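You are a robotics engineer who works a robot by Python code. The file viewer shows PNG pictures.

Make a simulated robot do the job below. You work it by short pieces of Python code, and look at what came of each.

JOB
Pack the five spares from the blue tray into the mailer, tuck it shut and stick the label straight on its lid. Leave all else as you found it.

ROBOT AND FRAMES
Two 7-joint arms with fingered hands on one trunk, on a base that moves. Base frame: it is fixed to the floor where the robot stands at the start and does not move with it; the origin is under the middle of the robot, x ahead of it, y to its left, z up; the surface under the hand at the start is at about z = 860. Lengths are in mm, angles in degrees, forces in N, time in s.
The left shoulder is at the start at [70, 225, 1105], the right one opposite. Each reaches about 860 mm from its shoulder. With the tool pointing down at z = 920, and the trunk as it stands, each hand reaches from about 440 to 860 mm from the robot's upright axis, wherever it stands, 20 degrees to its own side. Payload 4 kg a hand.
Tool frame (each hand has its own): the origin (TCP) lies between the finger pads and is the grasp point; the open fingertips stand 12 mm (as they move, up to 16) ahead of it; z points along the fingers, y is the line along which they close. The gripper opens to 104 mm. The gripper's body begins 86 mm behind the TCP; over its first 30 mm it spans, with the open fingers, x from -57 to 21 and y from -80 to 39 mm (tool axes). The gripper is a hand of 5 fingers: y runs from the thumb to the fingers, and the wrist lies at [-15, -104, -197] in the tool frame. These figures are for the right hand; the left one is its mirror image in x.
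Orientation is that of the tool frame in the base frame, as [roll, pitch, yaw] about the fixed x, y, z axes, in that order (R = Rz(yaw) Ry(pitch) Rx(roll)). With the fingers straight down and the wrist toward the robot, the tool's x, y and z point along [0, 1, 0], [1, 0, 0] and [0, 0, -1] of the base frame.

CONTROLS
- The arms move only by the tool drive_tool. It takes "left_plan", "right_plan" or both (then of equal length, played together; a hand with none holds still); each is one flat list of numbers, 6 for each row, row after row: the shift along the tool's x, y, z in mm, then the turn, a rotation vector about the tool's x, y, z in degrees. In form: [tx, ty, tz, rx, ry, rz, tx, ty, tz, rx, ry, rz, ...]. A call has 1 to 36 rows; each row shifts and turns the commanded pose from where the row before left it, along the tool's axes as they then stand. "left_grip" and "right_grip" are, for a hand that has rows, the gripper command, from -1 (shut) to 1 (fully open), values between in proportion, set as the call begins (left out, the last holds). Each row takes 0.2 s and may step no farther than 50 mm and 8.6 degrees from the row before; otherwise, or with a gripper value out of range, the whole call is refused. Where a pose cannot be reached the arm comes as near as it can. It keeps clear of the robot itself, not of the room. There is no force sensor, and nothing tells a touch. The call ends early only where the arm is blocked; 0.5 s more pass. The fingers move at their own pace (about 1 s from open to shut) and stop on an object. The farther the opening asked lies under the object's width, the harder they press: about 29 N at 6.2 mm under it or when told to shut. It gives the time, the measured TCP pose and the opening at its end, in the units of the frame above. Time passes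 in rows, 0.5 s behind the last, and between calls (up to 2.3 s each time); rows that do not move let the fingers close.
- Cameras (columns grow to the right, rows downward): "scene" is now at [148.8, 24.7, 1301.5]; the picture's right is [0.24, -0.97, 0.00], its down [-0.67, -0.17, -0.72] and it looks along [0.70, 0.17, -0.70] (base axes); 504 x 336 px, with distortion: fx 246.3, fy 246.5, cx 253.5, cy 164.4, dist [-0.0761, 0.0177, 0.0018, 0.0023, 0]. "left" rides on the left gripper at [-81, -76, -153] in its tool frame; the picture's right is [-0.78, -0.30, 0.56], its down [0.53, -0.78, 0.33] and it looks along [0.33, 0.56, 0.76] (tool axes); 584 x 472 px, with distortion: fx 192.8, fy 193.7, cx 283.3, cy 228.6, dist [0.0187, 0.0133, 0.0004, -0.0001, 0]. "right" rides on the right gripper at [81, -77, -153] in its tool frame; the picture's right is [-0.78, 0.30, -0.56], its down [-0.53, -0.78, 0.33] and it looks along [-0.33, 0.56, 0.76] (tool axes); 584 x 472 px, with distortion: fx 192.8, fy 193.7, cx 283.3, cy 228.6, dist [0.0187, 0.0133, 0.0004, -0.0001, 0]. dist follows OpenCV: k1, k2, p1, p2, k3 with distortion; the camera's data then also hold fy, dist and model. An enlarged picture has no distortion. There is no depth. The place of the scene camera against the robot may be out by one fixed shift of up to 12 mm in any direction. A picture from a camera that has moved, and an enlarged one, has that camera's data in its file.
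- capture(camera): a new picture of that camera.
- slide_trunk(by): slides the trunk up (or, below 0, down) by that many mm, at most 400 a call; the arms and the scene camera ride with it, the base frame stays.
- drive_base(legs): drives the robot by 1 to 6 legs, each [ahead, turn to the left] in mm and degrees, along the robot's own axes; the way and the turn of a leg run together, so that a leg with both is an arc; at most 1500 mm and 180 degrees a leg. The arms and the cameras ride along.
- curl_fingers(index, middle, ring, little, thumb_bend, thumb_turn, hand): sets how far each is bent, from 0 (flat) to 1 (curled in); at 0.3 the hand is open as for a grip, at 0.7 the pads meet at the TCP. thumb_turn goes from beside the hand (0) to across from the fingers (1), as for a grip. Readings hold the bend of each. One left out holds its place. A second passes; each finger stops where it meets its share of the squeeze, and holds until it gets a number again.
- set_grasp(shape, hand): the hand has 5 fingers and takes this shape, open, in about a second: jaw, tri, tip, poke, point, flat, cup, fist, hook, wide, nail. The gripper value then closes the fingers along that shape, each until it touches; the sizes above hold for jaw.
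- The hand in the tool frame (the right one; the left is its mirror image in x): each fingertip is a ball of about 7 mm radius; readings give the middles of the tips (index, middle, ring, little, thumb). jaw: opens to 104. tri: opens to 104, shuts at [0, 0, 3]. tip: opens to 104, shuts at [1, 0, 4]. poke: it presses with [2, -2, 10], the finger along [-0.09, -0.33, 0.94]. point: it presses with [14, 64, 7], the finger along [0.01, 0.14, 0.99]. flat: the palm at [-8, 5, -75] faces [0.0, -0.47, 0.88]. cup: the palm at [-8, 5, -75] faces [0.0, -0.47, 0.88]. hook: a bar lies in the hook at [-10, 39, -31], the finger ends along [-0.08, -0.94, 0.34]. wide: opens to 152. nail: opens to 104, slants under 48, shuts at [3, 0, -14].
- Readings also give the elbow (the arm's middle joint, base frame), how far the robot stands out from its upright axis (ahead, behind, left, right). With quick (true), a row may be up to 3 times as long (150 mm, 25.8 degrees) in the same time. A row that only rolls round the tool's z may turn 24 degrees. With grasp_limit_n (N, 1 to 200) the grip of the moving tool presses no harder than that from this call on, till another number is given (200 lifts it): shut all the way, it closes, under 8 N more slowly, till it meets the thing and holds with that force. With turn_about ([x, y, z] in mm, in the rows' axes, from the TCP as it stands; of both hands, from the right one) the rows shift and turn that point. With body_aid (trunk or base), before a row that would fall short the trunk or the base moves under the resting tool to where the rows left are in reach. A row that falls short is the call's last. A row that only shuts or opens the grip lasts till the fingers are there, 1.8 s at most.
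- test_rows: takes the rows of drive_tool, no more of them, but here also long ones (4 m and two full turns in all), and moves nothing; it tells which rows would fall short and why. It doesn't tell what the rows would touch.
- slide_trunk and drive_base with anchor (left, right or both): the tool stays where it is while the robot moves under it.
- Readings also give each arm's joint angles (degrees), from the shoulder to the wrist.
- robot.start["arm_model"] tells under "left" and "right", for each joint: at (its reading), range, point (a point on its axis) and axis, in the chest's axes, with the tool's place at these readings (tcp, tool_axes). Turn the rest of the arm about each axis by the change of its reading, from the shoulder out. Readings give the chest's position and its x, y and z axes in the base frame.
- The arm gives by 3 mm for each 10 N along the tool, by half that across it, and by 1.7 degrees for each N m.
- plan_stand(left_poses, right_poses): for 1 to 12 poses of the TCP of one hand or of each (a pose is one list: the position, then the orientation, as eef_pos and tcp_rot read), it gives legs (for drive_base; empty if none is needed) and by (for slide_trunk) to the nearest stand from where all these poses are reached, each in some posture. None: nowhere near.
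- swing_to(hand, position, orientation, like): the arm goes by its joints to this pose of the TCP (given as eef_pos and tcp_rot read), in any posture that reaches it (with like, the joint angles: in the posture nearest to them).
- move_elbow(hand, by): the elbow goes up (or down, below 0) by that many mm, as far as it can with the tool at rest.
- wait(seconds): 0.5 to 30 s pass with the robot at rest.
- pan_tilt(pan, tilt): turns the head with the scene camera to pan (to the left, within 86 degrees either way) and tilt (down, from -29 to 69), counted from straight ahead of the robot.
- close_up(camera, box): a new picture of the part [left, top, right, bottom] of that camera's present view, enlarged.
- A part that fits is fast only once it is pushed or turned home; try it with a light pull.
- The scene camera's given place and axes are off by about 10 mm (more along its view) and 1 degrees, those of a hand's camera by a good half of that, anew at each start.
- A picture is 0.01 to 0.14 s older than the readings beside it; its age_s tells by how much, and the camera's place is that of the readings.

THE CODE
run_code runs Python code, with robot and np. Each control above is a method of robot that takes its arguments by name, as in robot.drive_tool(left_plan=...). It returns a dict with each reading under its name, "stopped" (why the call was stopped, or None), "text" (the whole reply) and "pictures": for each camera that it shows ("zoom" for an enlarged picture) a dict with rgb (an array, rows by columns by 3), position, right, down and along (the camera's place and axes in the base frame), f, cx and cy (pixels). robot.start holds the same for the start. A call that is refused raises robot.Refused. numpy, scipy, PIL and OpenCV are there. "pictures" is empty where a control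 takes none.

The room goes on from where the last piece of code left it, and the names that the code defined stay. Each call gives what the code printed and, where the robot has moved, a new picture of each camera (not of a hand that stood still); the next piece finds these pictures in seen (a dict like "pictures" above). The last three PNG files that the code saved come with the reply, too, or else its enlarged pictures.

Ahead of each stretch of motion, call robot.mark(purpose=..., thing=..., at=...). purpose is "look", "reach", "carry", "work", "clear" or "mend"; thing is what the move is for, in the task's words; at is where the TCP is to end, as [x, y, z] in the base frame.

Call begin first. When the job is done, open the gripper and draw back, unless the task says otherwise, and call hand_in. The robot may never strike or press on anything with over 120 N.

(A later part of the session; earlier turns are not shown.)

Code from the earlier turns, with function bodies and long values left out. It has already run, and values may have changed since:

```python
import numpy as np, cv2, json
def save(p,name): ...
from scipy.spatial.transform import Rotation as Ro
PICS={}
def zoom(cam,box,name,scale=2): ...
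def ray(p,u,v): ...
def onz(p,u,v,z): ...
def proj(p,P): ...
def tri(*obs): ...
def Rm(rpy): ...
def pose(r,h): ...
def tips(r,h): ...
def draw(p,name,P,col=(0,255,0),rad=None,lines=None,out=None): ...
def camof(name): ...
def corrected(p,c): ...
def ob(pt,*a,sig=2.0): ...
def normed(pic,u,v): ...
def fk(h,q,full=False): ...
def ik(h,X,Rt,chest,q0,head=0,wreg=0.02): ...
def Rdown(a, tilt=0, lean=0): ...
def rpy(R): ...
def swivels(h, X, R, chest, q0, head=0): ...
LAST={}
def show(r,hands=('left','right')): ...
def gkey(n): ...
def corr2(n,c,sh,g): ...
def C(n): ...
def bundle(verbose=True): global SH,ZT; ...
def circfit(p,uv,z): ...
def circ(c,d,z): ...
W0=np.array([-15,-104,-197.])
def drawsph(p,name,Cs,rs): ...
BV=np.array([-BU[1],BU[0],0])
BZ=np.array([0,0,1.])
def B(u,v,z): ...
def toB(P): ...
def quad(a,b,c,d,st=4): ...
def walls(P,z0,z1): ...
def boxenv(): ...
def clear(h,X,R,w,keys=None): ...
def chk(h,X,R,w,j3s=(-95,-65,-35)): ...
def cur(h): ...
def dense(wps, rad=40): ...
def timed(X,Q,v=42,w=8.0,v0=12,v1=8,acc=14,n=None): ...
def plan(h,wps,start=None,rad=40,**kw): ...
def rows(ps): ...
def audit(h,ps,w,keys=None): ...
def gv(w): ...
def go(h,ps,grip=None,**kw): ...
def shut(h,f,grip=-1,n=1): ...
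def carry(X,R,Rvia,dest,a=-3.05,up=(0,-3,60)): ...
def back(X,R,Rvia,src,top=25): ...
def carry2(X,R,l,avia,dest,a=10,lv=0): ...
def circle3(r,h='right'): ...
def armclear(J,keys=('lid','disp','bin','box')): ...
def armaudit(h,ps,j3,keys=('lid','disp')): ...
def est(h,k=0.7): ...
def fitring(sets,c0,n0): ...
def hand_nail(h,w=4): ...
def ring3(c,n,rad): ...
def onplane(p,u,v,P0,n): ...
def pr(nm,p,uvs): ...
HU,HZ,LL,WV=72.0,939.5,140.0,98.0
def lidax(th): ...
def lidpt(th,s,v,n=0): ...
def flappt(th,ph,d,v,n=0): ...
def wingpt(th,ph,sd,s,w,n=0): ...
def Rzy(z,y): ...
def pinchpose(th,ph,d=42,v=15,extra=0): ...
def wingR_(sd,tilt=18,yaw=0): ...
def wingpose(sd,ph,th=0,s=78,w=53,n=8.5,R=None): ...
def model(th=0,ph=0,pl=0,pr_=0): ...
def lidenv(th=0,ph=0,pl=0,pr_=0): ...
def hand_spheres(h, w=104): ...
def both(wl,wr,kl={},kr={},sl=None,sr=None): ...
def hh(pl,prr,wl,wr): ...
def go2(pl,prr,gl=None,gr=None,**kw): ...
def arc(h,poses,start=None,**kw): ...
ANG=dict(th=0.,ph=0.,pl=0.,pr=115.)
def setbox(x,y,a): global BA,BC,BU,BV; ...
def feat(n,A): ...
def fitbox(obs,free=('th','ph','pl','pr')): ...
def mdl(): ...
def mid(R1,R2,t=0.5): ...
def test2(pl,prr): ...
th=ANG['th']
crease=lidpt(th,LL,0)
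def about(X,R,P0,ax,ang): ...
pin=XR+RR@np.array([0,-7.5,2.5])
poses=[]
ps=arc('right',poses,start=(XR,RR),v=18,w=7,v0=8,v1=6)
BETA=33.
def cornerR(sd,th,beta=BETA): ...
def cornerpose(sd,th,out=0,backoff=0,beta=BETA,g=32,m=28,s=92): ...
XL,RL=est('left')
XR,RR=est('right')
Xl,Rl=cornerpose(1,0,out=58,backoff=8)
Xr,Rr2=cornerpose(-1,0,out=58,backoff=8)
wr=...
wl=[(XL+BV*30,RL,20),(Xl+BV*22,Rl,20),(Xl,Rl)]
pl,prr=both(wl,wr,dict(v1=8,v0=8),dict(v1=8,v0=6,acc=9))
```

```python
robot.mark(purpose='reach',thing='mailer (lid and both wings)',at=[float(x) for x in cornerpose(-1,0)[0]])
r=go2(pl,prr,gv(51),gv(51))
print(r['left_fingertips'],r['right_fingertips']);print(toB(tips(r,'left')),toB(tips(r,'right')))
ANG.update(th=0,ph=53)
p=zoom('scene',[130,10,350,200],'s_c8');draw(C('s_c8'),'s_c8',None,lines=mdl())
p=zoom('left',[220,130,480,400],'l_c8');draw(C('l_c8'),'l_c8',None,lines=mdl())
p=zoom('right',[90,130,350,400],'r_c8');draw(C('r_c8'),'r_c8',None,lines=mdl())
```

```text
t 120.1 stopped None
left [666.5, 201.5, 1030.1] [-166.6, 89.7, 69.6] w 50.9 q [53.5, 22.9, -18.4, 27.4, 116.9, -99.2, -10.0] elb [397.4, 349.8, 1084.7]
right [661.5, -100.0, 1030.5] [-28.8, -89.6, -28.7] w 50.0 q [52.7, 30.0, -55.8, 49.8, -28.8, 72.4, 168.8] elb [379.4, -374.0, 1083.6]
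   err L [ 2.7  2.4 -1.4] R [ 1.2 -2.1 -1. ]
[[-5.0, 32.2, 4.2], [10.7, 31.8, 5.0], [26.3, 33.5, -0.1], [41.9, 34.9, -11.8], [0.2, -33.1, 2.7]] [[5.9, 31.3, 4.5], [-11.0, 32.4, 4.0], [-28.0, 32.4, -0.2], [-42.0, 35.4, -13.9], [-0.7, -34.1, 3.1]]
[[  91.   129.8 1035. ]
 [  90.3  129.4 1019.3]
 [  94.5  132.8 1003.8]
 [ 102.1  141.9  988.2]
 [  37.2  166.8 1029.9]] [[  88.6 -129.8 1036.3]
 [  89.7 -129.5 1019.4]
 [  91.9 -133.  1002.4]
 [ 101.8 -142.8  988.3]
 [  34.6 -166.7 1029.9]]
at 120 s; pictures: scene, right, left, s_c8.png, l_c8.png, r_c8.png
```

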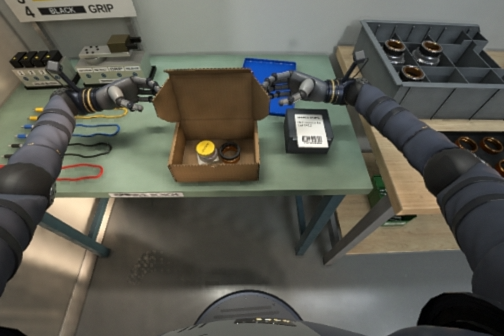

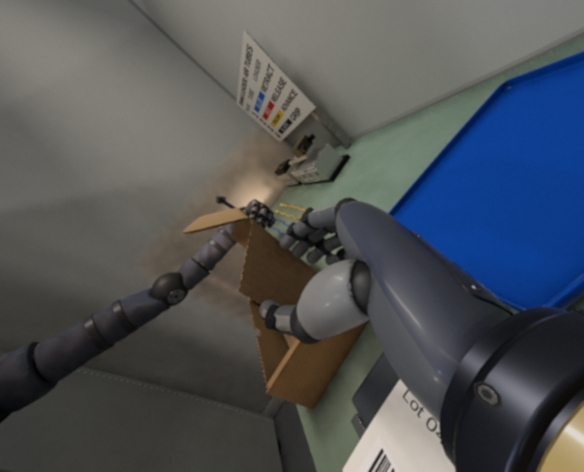

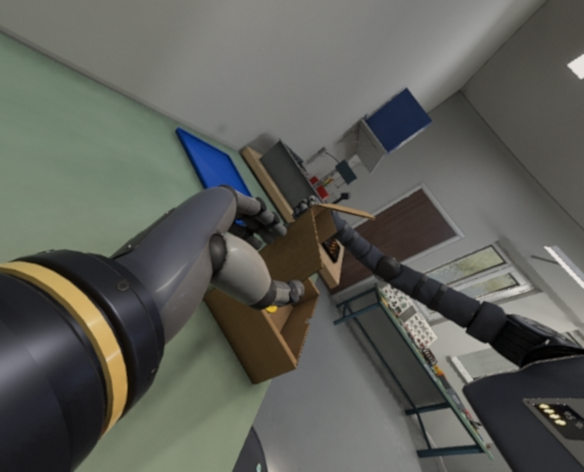

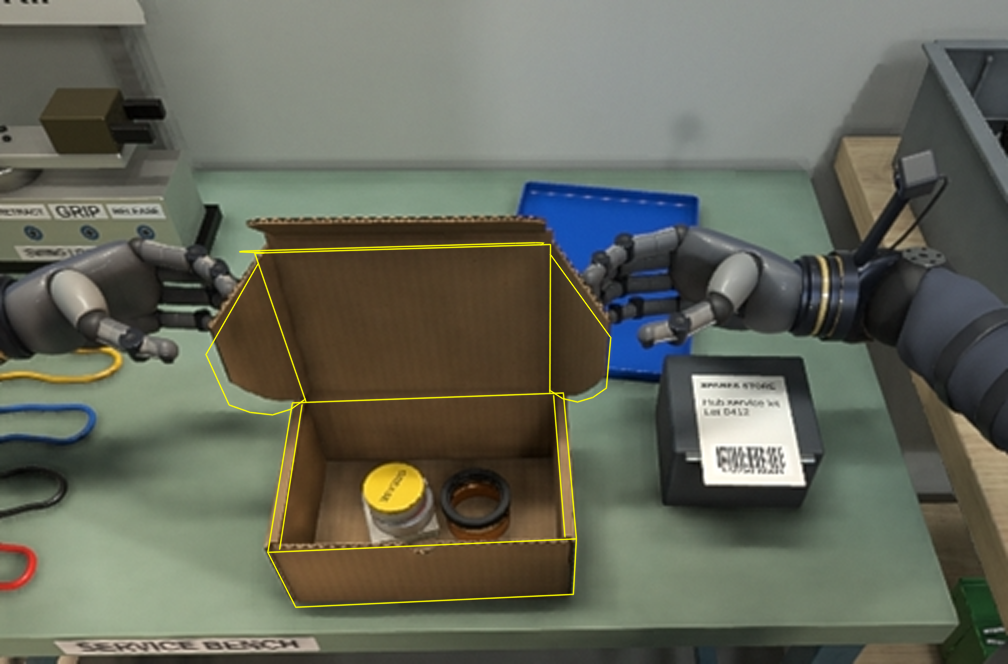

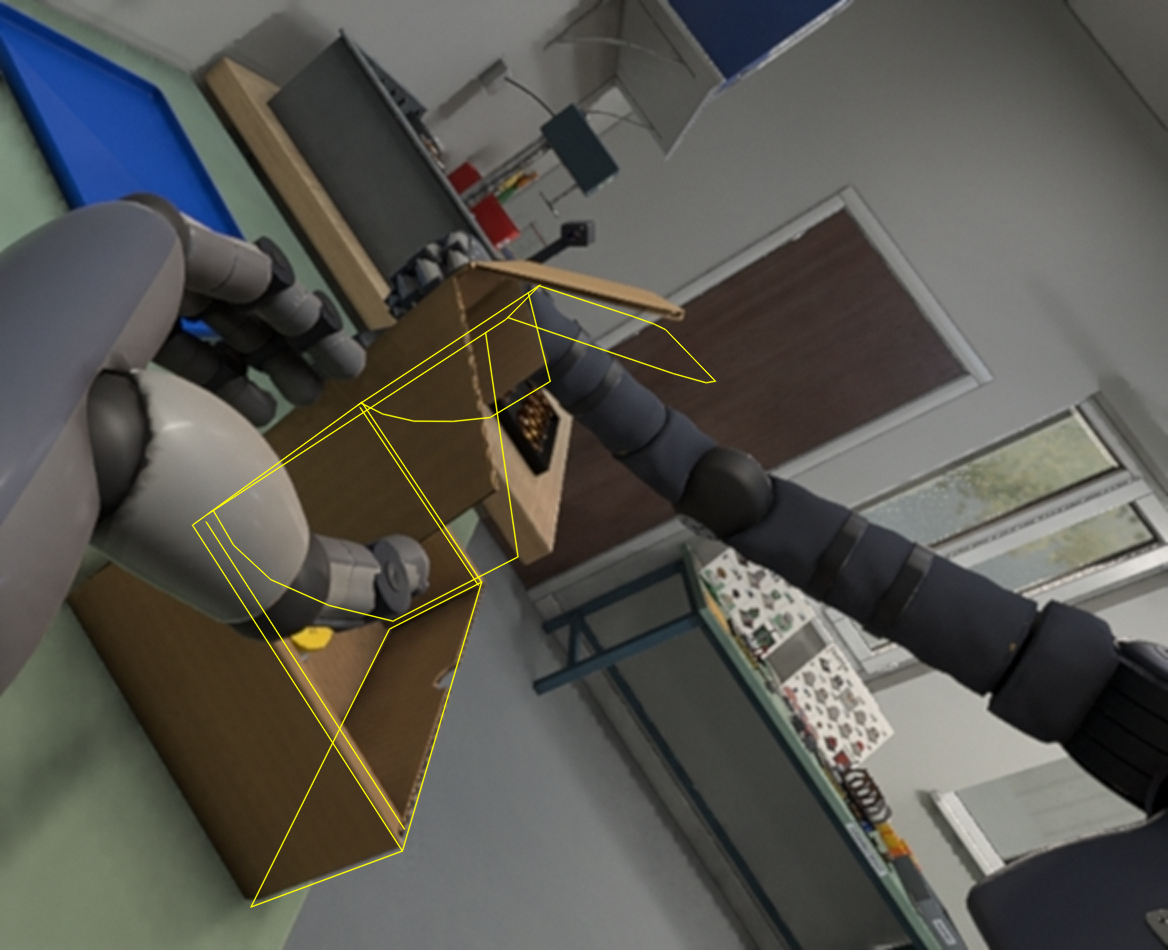

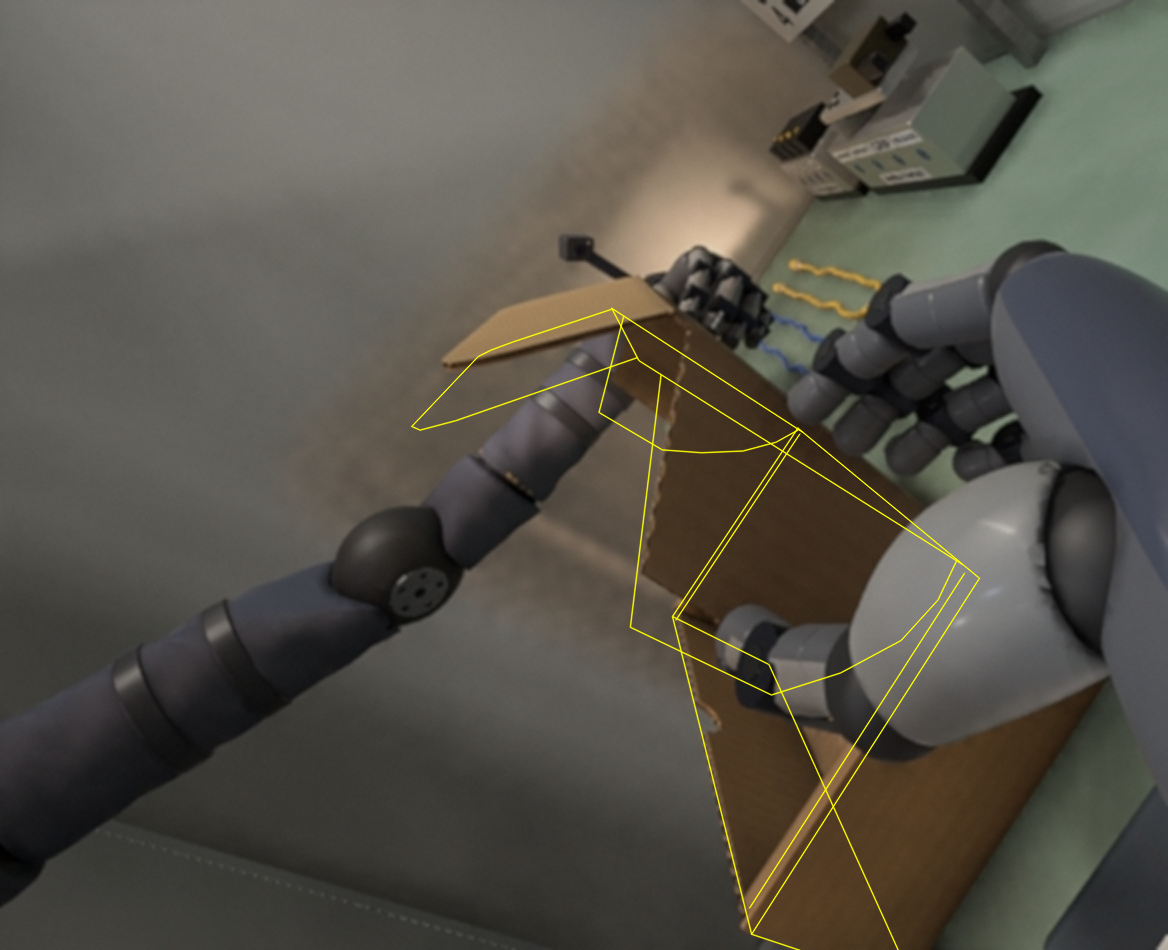

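```python
ANG.update(th=-7,ph=55)
fitbox([('s_c8','FtL',267,549),('s_c8','FbL',295,605),('s_c8','FbR',575,593),('s_c8','FtR',578,537),('s_c8','lidL',263,235),('s_c8','tipL',209,327),('s_c8','tipR',608,312),('s_c8','flapL',250,221),
        ('l_c8','FtL',402,851),('l_c8','FbL',247,897),('l_c8','FtR',480,584),('l_c8','lidL',468,266),('l_c8','tipL',498,490),('l_c8','flapL',678,316),
        ('r_c8','FtR',744,929),('r_c8','FtL',675,617),('r_c8','lidR',678,313),('r_c8','tipR',643,575),('r_c8','flapR',447,363)])
th0=ANG['th']
def stroke(sd):
    return [cornerpose(sd,th0,out=o,backoff=b) for o,b in [(45,7),(30,7),(20,5),(10,3),(0,0)]]+[cornerpose(sd,t) for t in np.arange(th0+4,53,4)]+[cornerpose(sd,52)]
def arc2(a,b,sl=None,sr=None,**kw):
    n=max(len(arc('left',a,start=sl,**kw)),len(arc('right',b,start=sr,**kw)))-1
    return arc('left',a,start=sl,n=n,**kw),arc('right',b,start=sr,n=n,**kw)
pl,prr=arc2(stroke(1),stroke(-1),v=12,w=5,v0=8,v1=5)
test2(pl,prr)
ch=np.array(LAST['chest position'])
for h,ps in (('left',pl),('right',prr)):
    q=np.array(LAST[h+'_joint angles'])
    for X,R in ps[::3]+[ps[-1]]:
        q,e,J=ik(h,X,R,ch,q);print(h,np.round(q),round(e,1),np.round(J[3]),np.round(J[5]))
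```

```text
box [599.4  50.1  -1.3] {'th': -7.6, 'ph': 55.8, 'pl': 61.1, 'pr': 57.8} res mm [1.  1.1 1.4 1.5 0.3 0.8 2.4 0.4 2.8 1.6 1.9 1.  2.1 2.4 3.3 2.4 0.3 1.4
 1.7]
every row is in reach
left [ 53.  23. -18.  28. 117. -99.  -9.] 0.0 [ 394.  348. 1084.] [ 688.  423. 1016.]
left [ 54.  20. -20.  27. 116. -97.  -2.] 0.0 [ 403.  331. 1086.] [ 700.  391. 1014.]
left [ 48.  20. -19.  40. 117. -91.   1.] 0.0 [ 383.  331. 1057.] [ 690.  361. 1016.]
left [ 42.  22. -16.  50. 117. -90.  -9.] 0.0 [ 361.  340. 1036.] [ 670.  362. 1016.]
left [ 37.  22. -13.  57. 117. -89. -22.] 0.0 [ 341.  344. 1019.] [ 651.  362. 1011.]
left [ 33.  22. -11.  61. 117. -90. -36.] 0.0 [ 323.  344. 1005.] [ 633.  362. 1002.]
left [ 30.  22.  -9.  64. 116. -91. -49.] 0.0 [310. 342. 995.] [620. 363. 990.]
left [ 30.  22.  -9.  64. 116. -91. -49.] 0.0 [310. 342. 995.] [620. 363. 990.]
right [ 53.  30. -56.  50. -29.  72. 169.] 0.0 [ 380. -376. 1083.] [ 679. -322. 1015.]
right [ 59.  29. -71.  49. -16.  67. 171.] 0.0 [ 397. -370. 1104.] [ 684. -293. 1014.]
right [ 58.  29. -71.  55. -17.  62. 169.] 0.0 [ 395. -369. 1099.] [ 675. -264. 1016.]
right [ 54.  32. -68.  62. -19.  59. 156.] 0.0 [ 379. -385. 1089.] [ 655. -264. 1016.]
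right [ 50.  34. -64.  68. -21.  57. 142.] 0.0 [ 363. -396. 1078.] [ 636. -264. 1011.]
right [ 46.  35. -60.  71. -24.  57. 128.] 0.0 [ 348. -401. 1064.] [ 619. -263. 1002.]
right [ 42.  35. -57.  73. -26.  57. 115.] 0.0 [ 335. -402. 1052.] [ 606. -263.  990.]
right [ 42.  35. -57.  73. -26.  57. 115.] 0.0 [ 335. -402. 1052.] [ 606. -263.  990.]
at 120 s; pictures: scene
```

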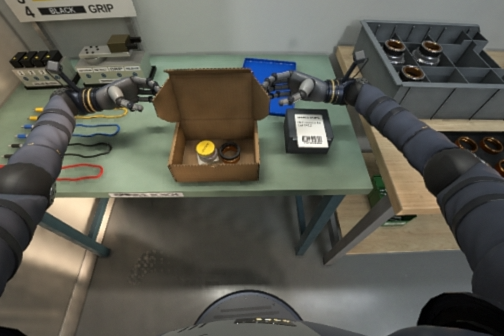

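```python
print([clear('right',X,R,51,['disp','box']) for X,R in prr[::3]+[prr[-1]]]); armaudit('right',prr[::3]+[prr[-1]],-55,('disp','bin'))
def stroke1(sd): return [cornerpose(sd,th0,out=o,backoff=b) for o,b in [(45,7),(30,7),(20,5),(10,3),(0,0)]]+[cornerpose(sd,t) for t in np.linspace(th0+4,20,7)]
pl,prr=arc2(stroke1(1),stroke1(-1),v=12,w=5,v0=8,v1=5)
robot.mark(purpose='work',thing='mailer (wings in, lid down)',at=[float(x) for x in cornerpose(-1,52)[0]])
r=go2(pl,prr)
print(r['left_fingertips'],r['right_fingertips']);print(toB(tips(r,'left')),toB(tips(r,'right')))
ANG.update(th=20,pl=90,pr=90)
def look3(k):
    p=zoom('scene',[140,40,330,200],'s_'+k);draw(C('s_'+k),'s_'+k,None,lines=mdl())
    for cam in ('left','right'):
        PICS[cam[0]+'_tmp']=robot.capture(camera=cam)['pictures'][cam]; uv=proj(C(cam[0]+'_tmp'),np.vstack(mdl()))
        lo=np.clip(uv.min(0)-12,0,[584,472]);hi=np.clip(uv.max(0)+12,0,[584,472])
        zoom(cam,[int(lo[0]),int(lo[1]),int(hi[0]),int(hi[1])],cam[0]+'_'+k);draw(C(cam[0]+'_'+k),cam[0]+'_'+k,None,lines=mdl())
look3('c9')
```

```text
[{'disp': (40, 11), 'box': (58, 26)}, {'disp': (36, 8), 'box': (48, 26)}, {'disp': (41, 6), 'box': (45, 26)}, {'disp': (43, 0), 'box': (46, 26)}, {'disp': (38, 0), 'box': (46, 26)}, {'disp': (29, 0), 'box': (37, 16)}, {'disp': (17, 0), 'box': (14, 16)}, {'disp': (17, 0), 'box': (14, 16)}]
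arm clearance j3 -55 [61, None, None, 43, 38, 29, 17, 17]
t 123.0 stopped None
left [625.4, 141.4, 1020.5] [123.6, 70.1, -0.6] w 51.9 q [38.2, 22.3, -14.4, 55.7, 117.4, -89.0, -18.4] elb [343.7, 345.1, 1023.4]
right [623.9, -40.8, 1019.4] [122.9, -70.2, 178.4] w 50.9 q [50.1, 33.2, -62.5, 66.4, -22.9, 57.5, 147.2] elb [364.7, -389.2, 1077.4]
   err L [-1.2  1.3  0.1] R [ 1.3  0.2 -1. ]
[[-6.0, 32.7, 3.8], [10.8, 33.0, 4.2], [26.3, 33.5, -0.1], [41.9, 34.9, -11.8], [0.7, -34.1, 2.3]] [[6.2, 32.9, 3.6], [-11.0, 32.4, 4.0], [-28.0, 32.4, -0.2], [-42.0, 35.4, -13.9], [-0.2, -32.8, 2.6]]
[[  45.8   70.8 1034.7]
 [  51.5   70.4 1018.9]
 [  59.4   73.8 1005.3]
 [  71.8   82.9  993.2]
 [  -3.9  108.5 1009.7]] [[  48.6  -69.6 1033.9]
 [  53.9  -69.5 1017.5]
 [  61.7  -73.1 1002.3]
 [  75.8  -83.1  992.5]
 [  -0.8 -105.8 1009.4]]
at 123 s; pictures: scene, right, left, s_c9.png, l_c9.png, r_c9.png
```

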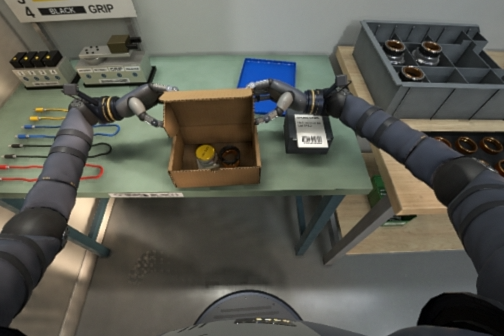

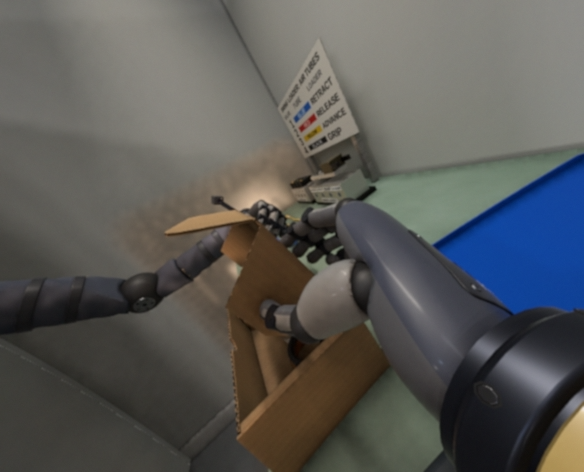

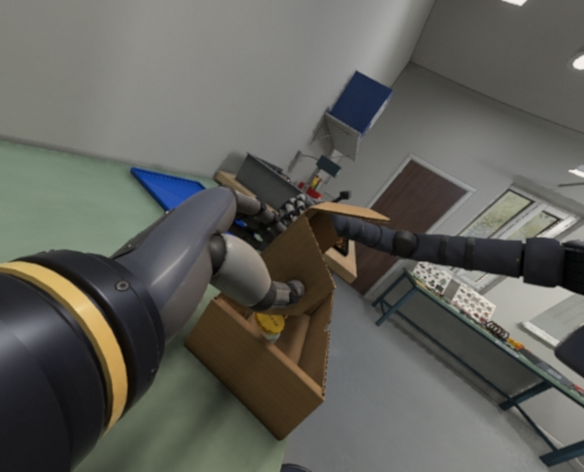

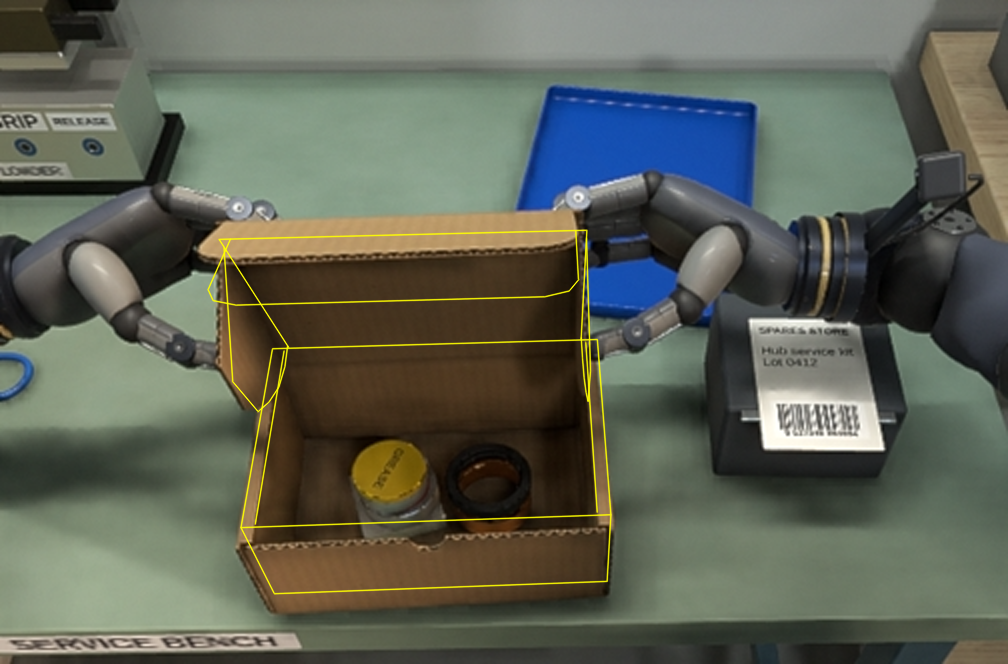

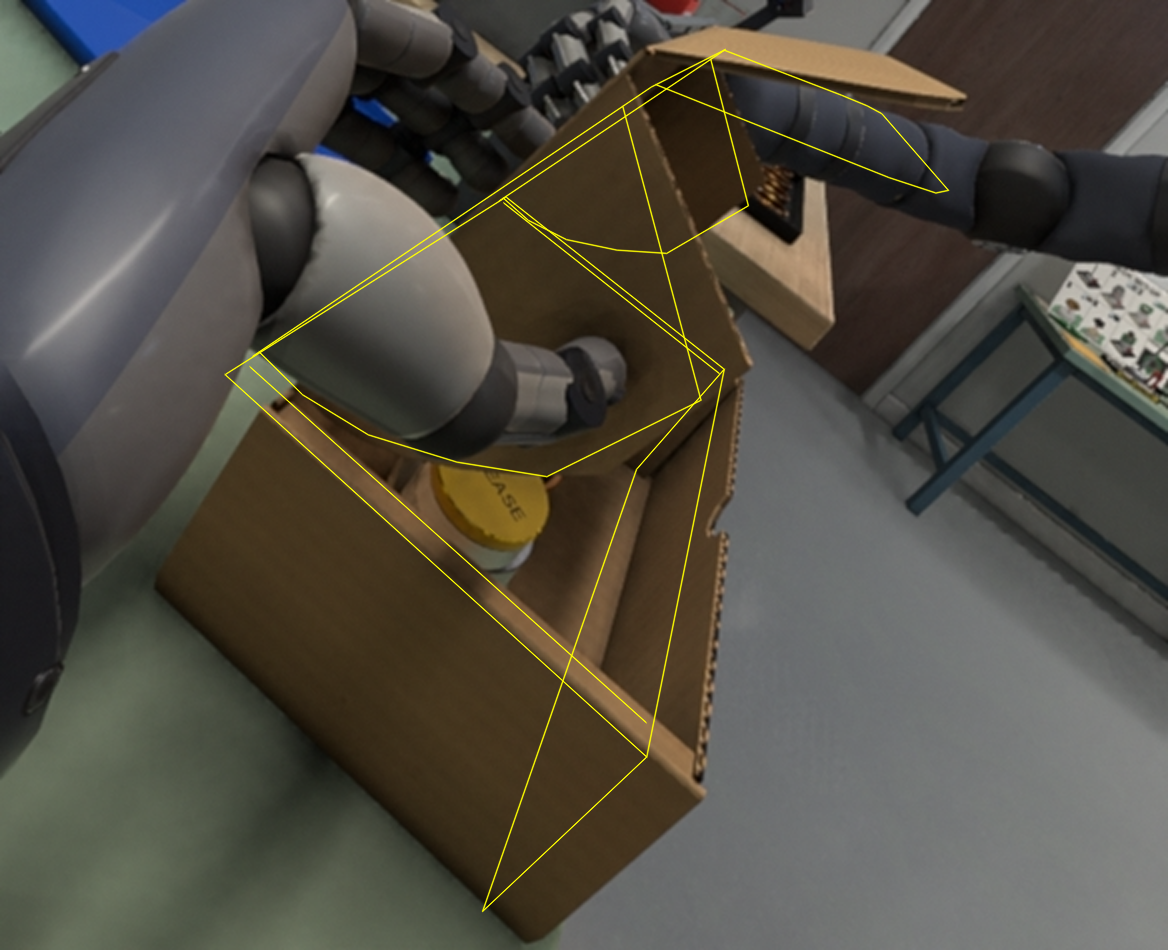

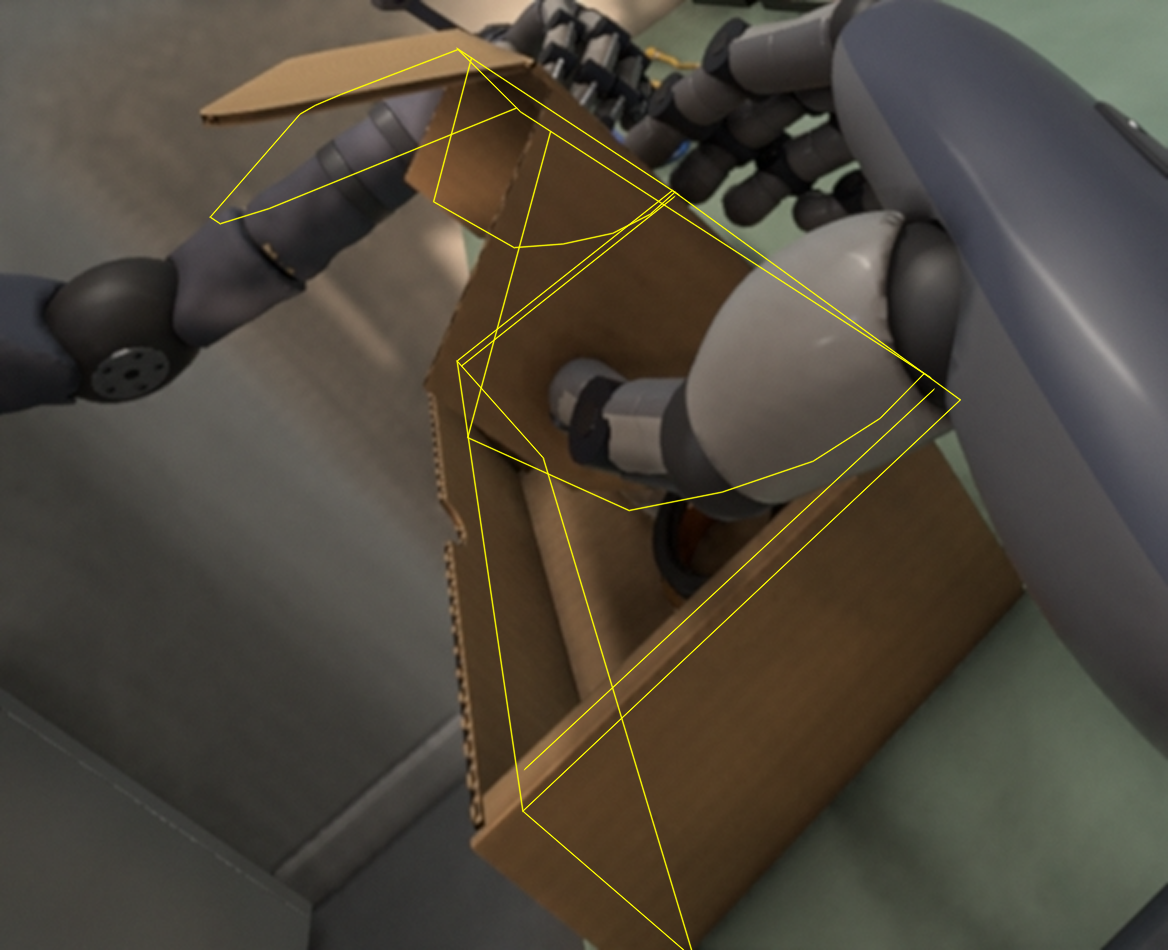

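```python
ANG.update(th=12)
fitbox([('s_c9','FtL',236,547),('s_c9','FbL',271,611),('s_c9','FbR',608,596),('s_c9','FtR',612,530),('s_c9','lidL',219,223),('s_c9','lidR',582,210),('s_c9','tipL',218,368),('s_c9','flapL',201,256),('s_c9','flapR',572,244),
        ('l_c9','FtL',705,795),('l_c9','FbL',527,940),('l_c9','lidL',648,47),('l_c9','tipL',750,365),('l_c9','flapL',960,100),('l_c9','BtL',274,405),
        ('r_c9','FtR',473,845),('r_c9','lidR',535,65),('r_c9','tipR',424,385),('r_c9','flapR',206,119)])
print('corners',B(-72,109,861),B(-72,-109,861))
Q=C('s_c9');print('table edge',[onz(Q,u,v,861) for u,v in [(100,615),(300,621),(600,617),(900,610)]])
def tolid(P,th):
    a,b=lidax(th);d=np.array(P)-B(HU,0,HZ);return np.stack([d@a,d@BV,d@b],-1)
print(tolid(tips(LAST,'left'),ANG['th']),tolid(tips(LAST,'right'),ANG['th']))
draw(C('s_c9'),'o1',None,lines=mdl());draw(C('l_c9'),'o2',None,lines=mdl());draw(C('r_c9'),'o3',None,lines=mdl())
```

```text
box [586.   50.5  -0.6] {'th': 11.5, 'ph': 52.3, 'pl': 87.5, 'pr': 93.3} res mm [1.4 1.5 0.8 0.9 1.7 1.7 1.1 1.7 2.1 2.4 2.6 1.3 1.8 1.5 3.8 2.7 1.1 1.3
 0.7]
corners [515.1 160.3 861. ] [512.8 -57.7 861. ]
table edge [array([520.9, 270.2, 861. ]), array([508.1, 141.8, 861. ]), array([498.3, -50.7, 861. ]), array([ 490.6, -246.1,  861. ])]
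[[ 95.7  70.   -7.2]
 [ 79.1  69.5  -9.7]
 [ 64.1  72.8 -14.8]
 [ 49.8  81.8 -24.6]
 [ 81.  108.2  46. ]] [[  94.7  -70.4   -8.3]
 [  77.6  -70.4  -10.2]
 [  61.1  -74.1  -14.8]
 [  48.7  -84.2  -26.5]
 [  80.6 -106.1   45.4]]
at 123 s; pictures: o1.png, o2.png, o3.png
```

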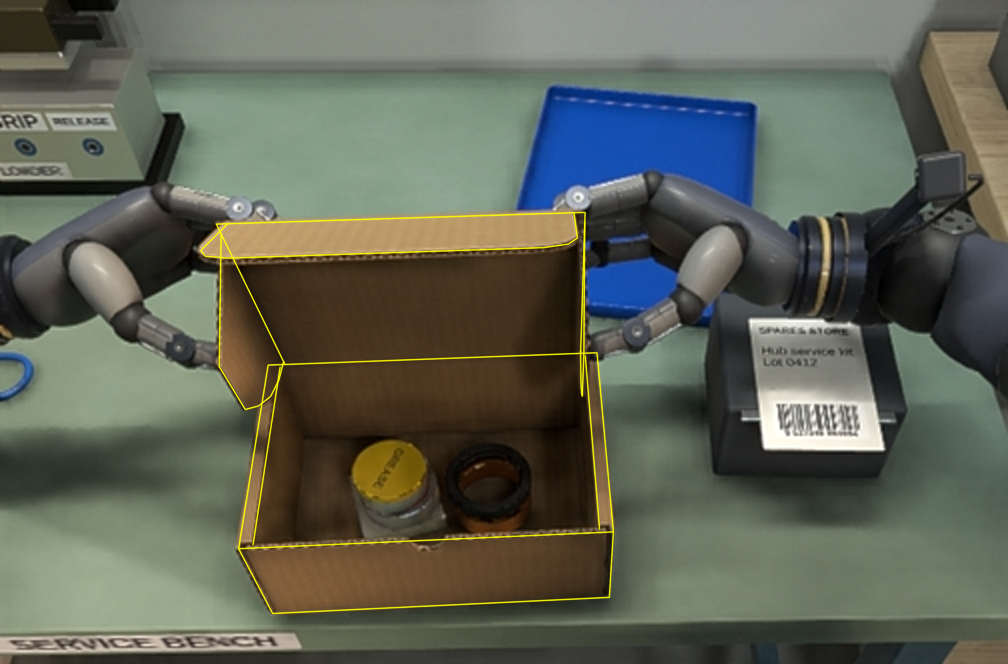

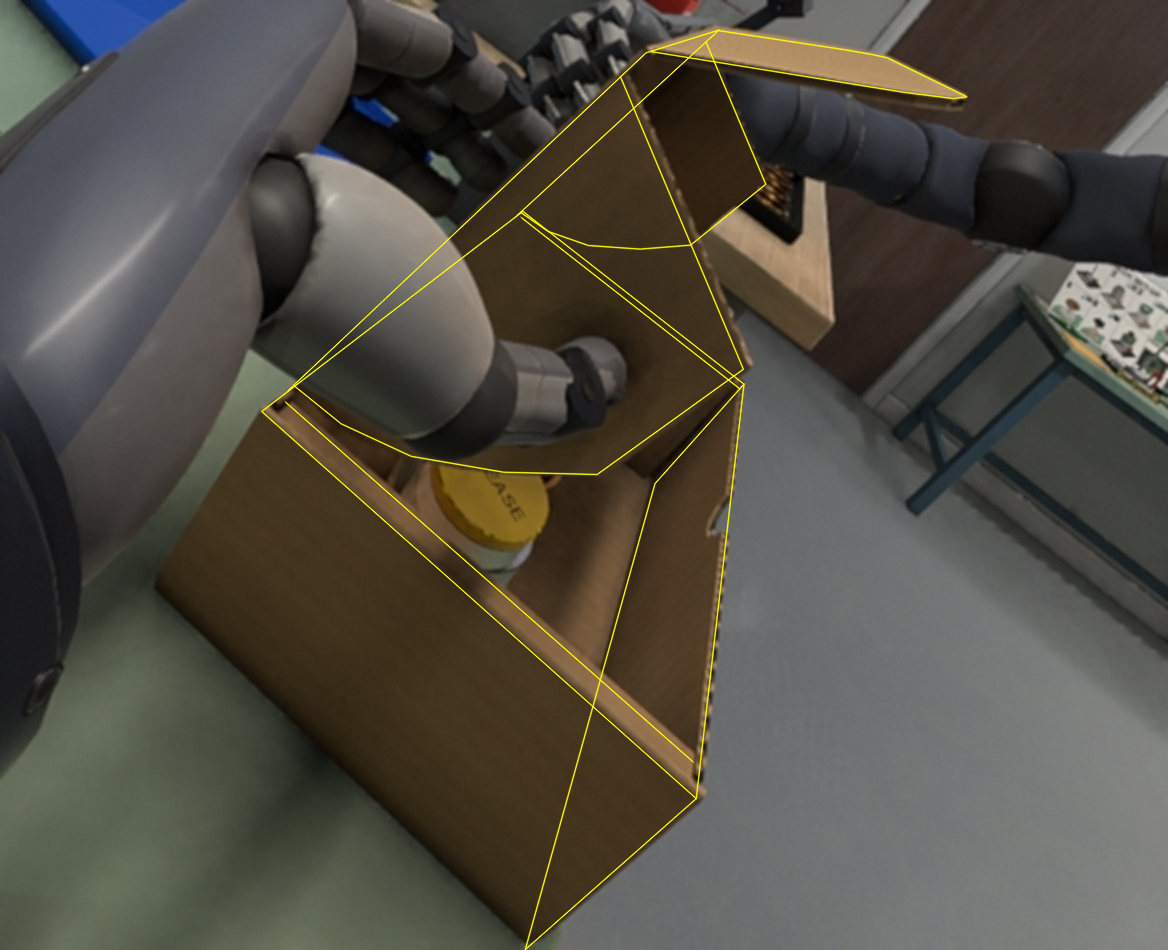

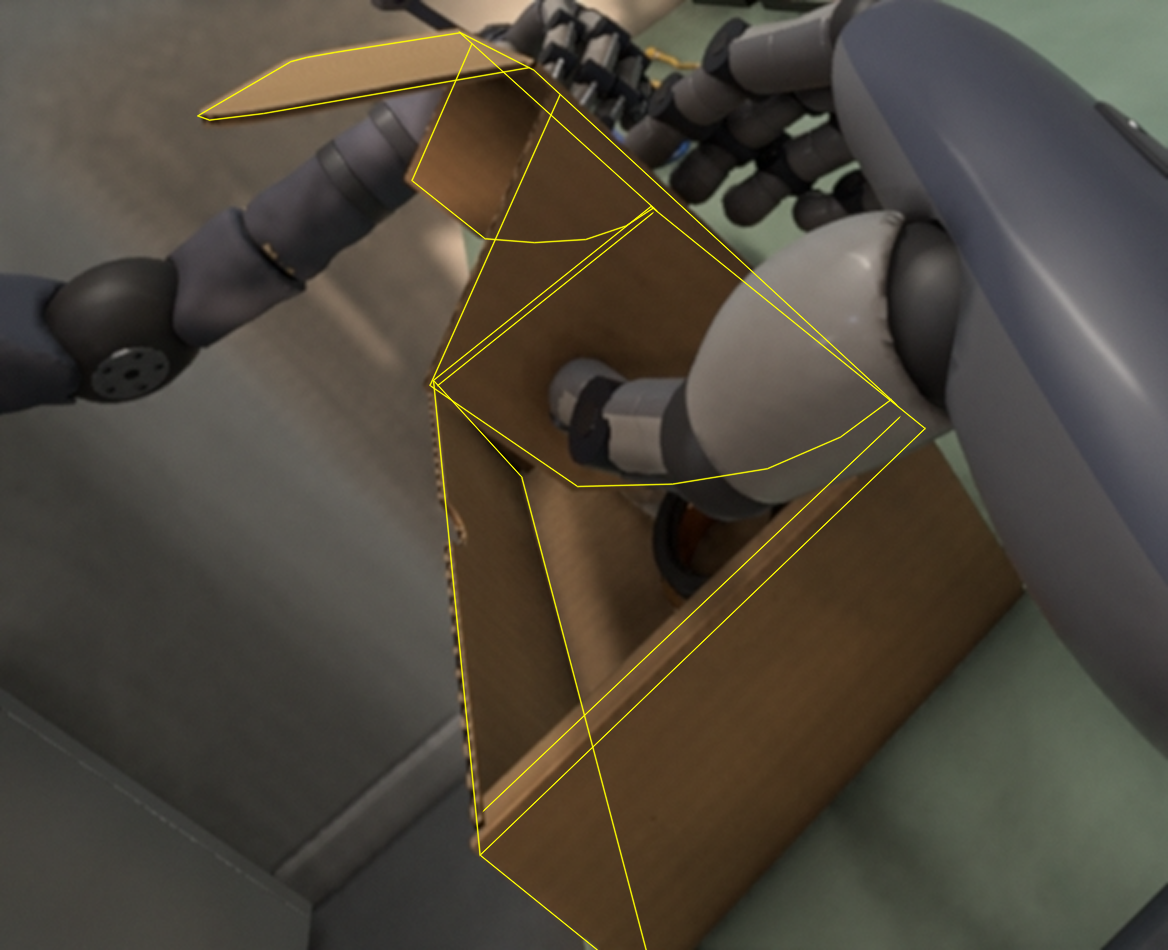

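```python
th1=ANG['th']; H0=B(HU,0,HZ)
def stroke2(h,sd,dv):
    X,R=est(h); it=np.array([-sd*6,32.8,3.7]); F=X+R@it; out=[]
    for d in np.arange(2,39,2.):
        F1,R1=about(F,R,H0,-BV,d); a,b=lidax(th1+d)
        F1=F1-a*np.interp(d,[0,6,21,38],[0,3,5.5,6])-sd*BV*dv*min(d/8,1)
        R1=Ro.from_rotvec(np.radians(np.interp(d,[0,20,38],[0,0,8]))*BV).as_matrix()@R1
        out.append((F1-R1@it,R1))
    return out
pl,prr=arc2(stroke2('left',1,3.8),stroke2('right',-1,0.3),v=8,w=3.5,v0=4,v1=4)
print(len(pl),[clear('right',X,R,51,['disp','box']) for X,R in prr[::3]+[prr[-1]]],clear('left',*pl[-1],51,['box']))
if test2(pl,prr):
    r=go2(pl,prr)
    ANG.update(th=th1+38,pl=92,pr=92)
    print(tolid(tips(LAST,'left'),ANG['th']),tolid(tips(LAST,'right'),ANG['th']))
    look3('d0')
```

```text
11 [{'disp': (39, 0), 'box': (47, 26)}, {'disp': (33, 0), 'box': (44, 26)}, {'disp': (27, 0), 'box': (35, 16)}, {'disp': (15, 0), 'box': (17, 16)}, {'disp': (11, 0), 'box': (11, 16)}] {'box': (13, 16)}
every row is in reach
t 125.5 stopped None
left [584.4, 136.9, 980.8] [123.4, 40.4, -0.8] w 51.7 q [28.7, 22.3, -10.2, 65.4, 117.1, -89.1, -47.4] elb [302.1, 346.7, 991.1]
right [584.5, -37.6, 979.2] [122.4, -40.0, 179.0] w 50.7 q [40.5, 34.6, -55.3, 73.4, -27.4, 57.6, 116.5] elb [330.8, -398.7, 1046.4]
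   err L [ 0.3 -0.7  0.4] R [ 2.1  2.5 -0.4]
[[ 89.6  65.1  -8.1]
 [ 72.8  64.6  -8.2]
 [ 57.3  67.9 -11. ]
 [ 41.7  76.8 -18.7]
 [ 83.8 102.6  45.3]] [[  86.7  -67.8   -7.4]
 [  70.1  -67.6   -8.4]
 [  53.1  -71.2  -10.8]
 [  39.2  -81.3  -20.8]
 [  80.6 -103.    47.6]]
at 125 s; pictures: scene, right, left, s_d0.png, l_d0.png, r_d0.png
```

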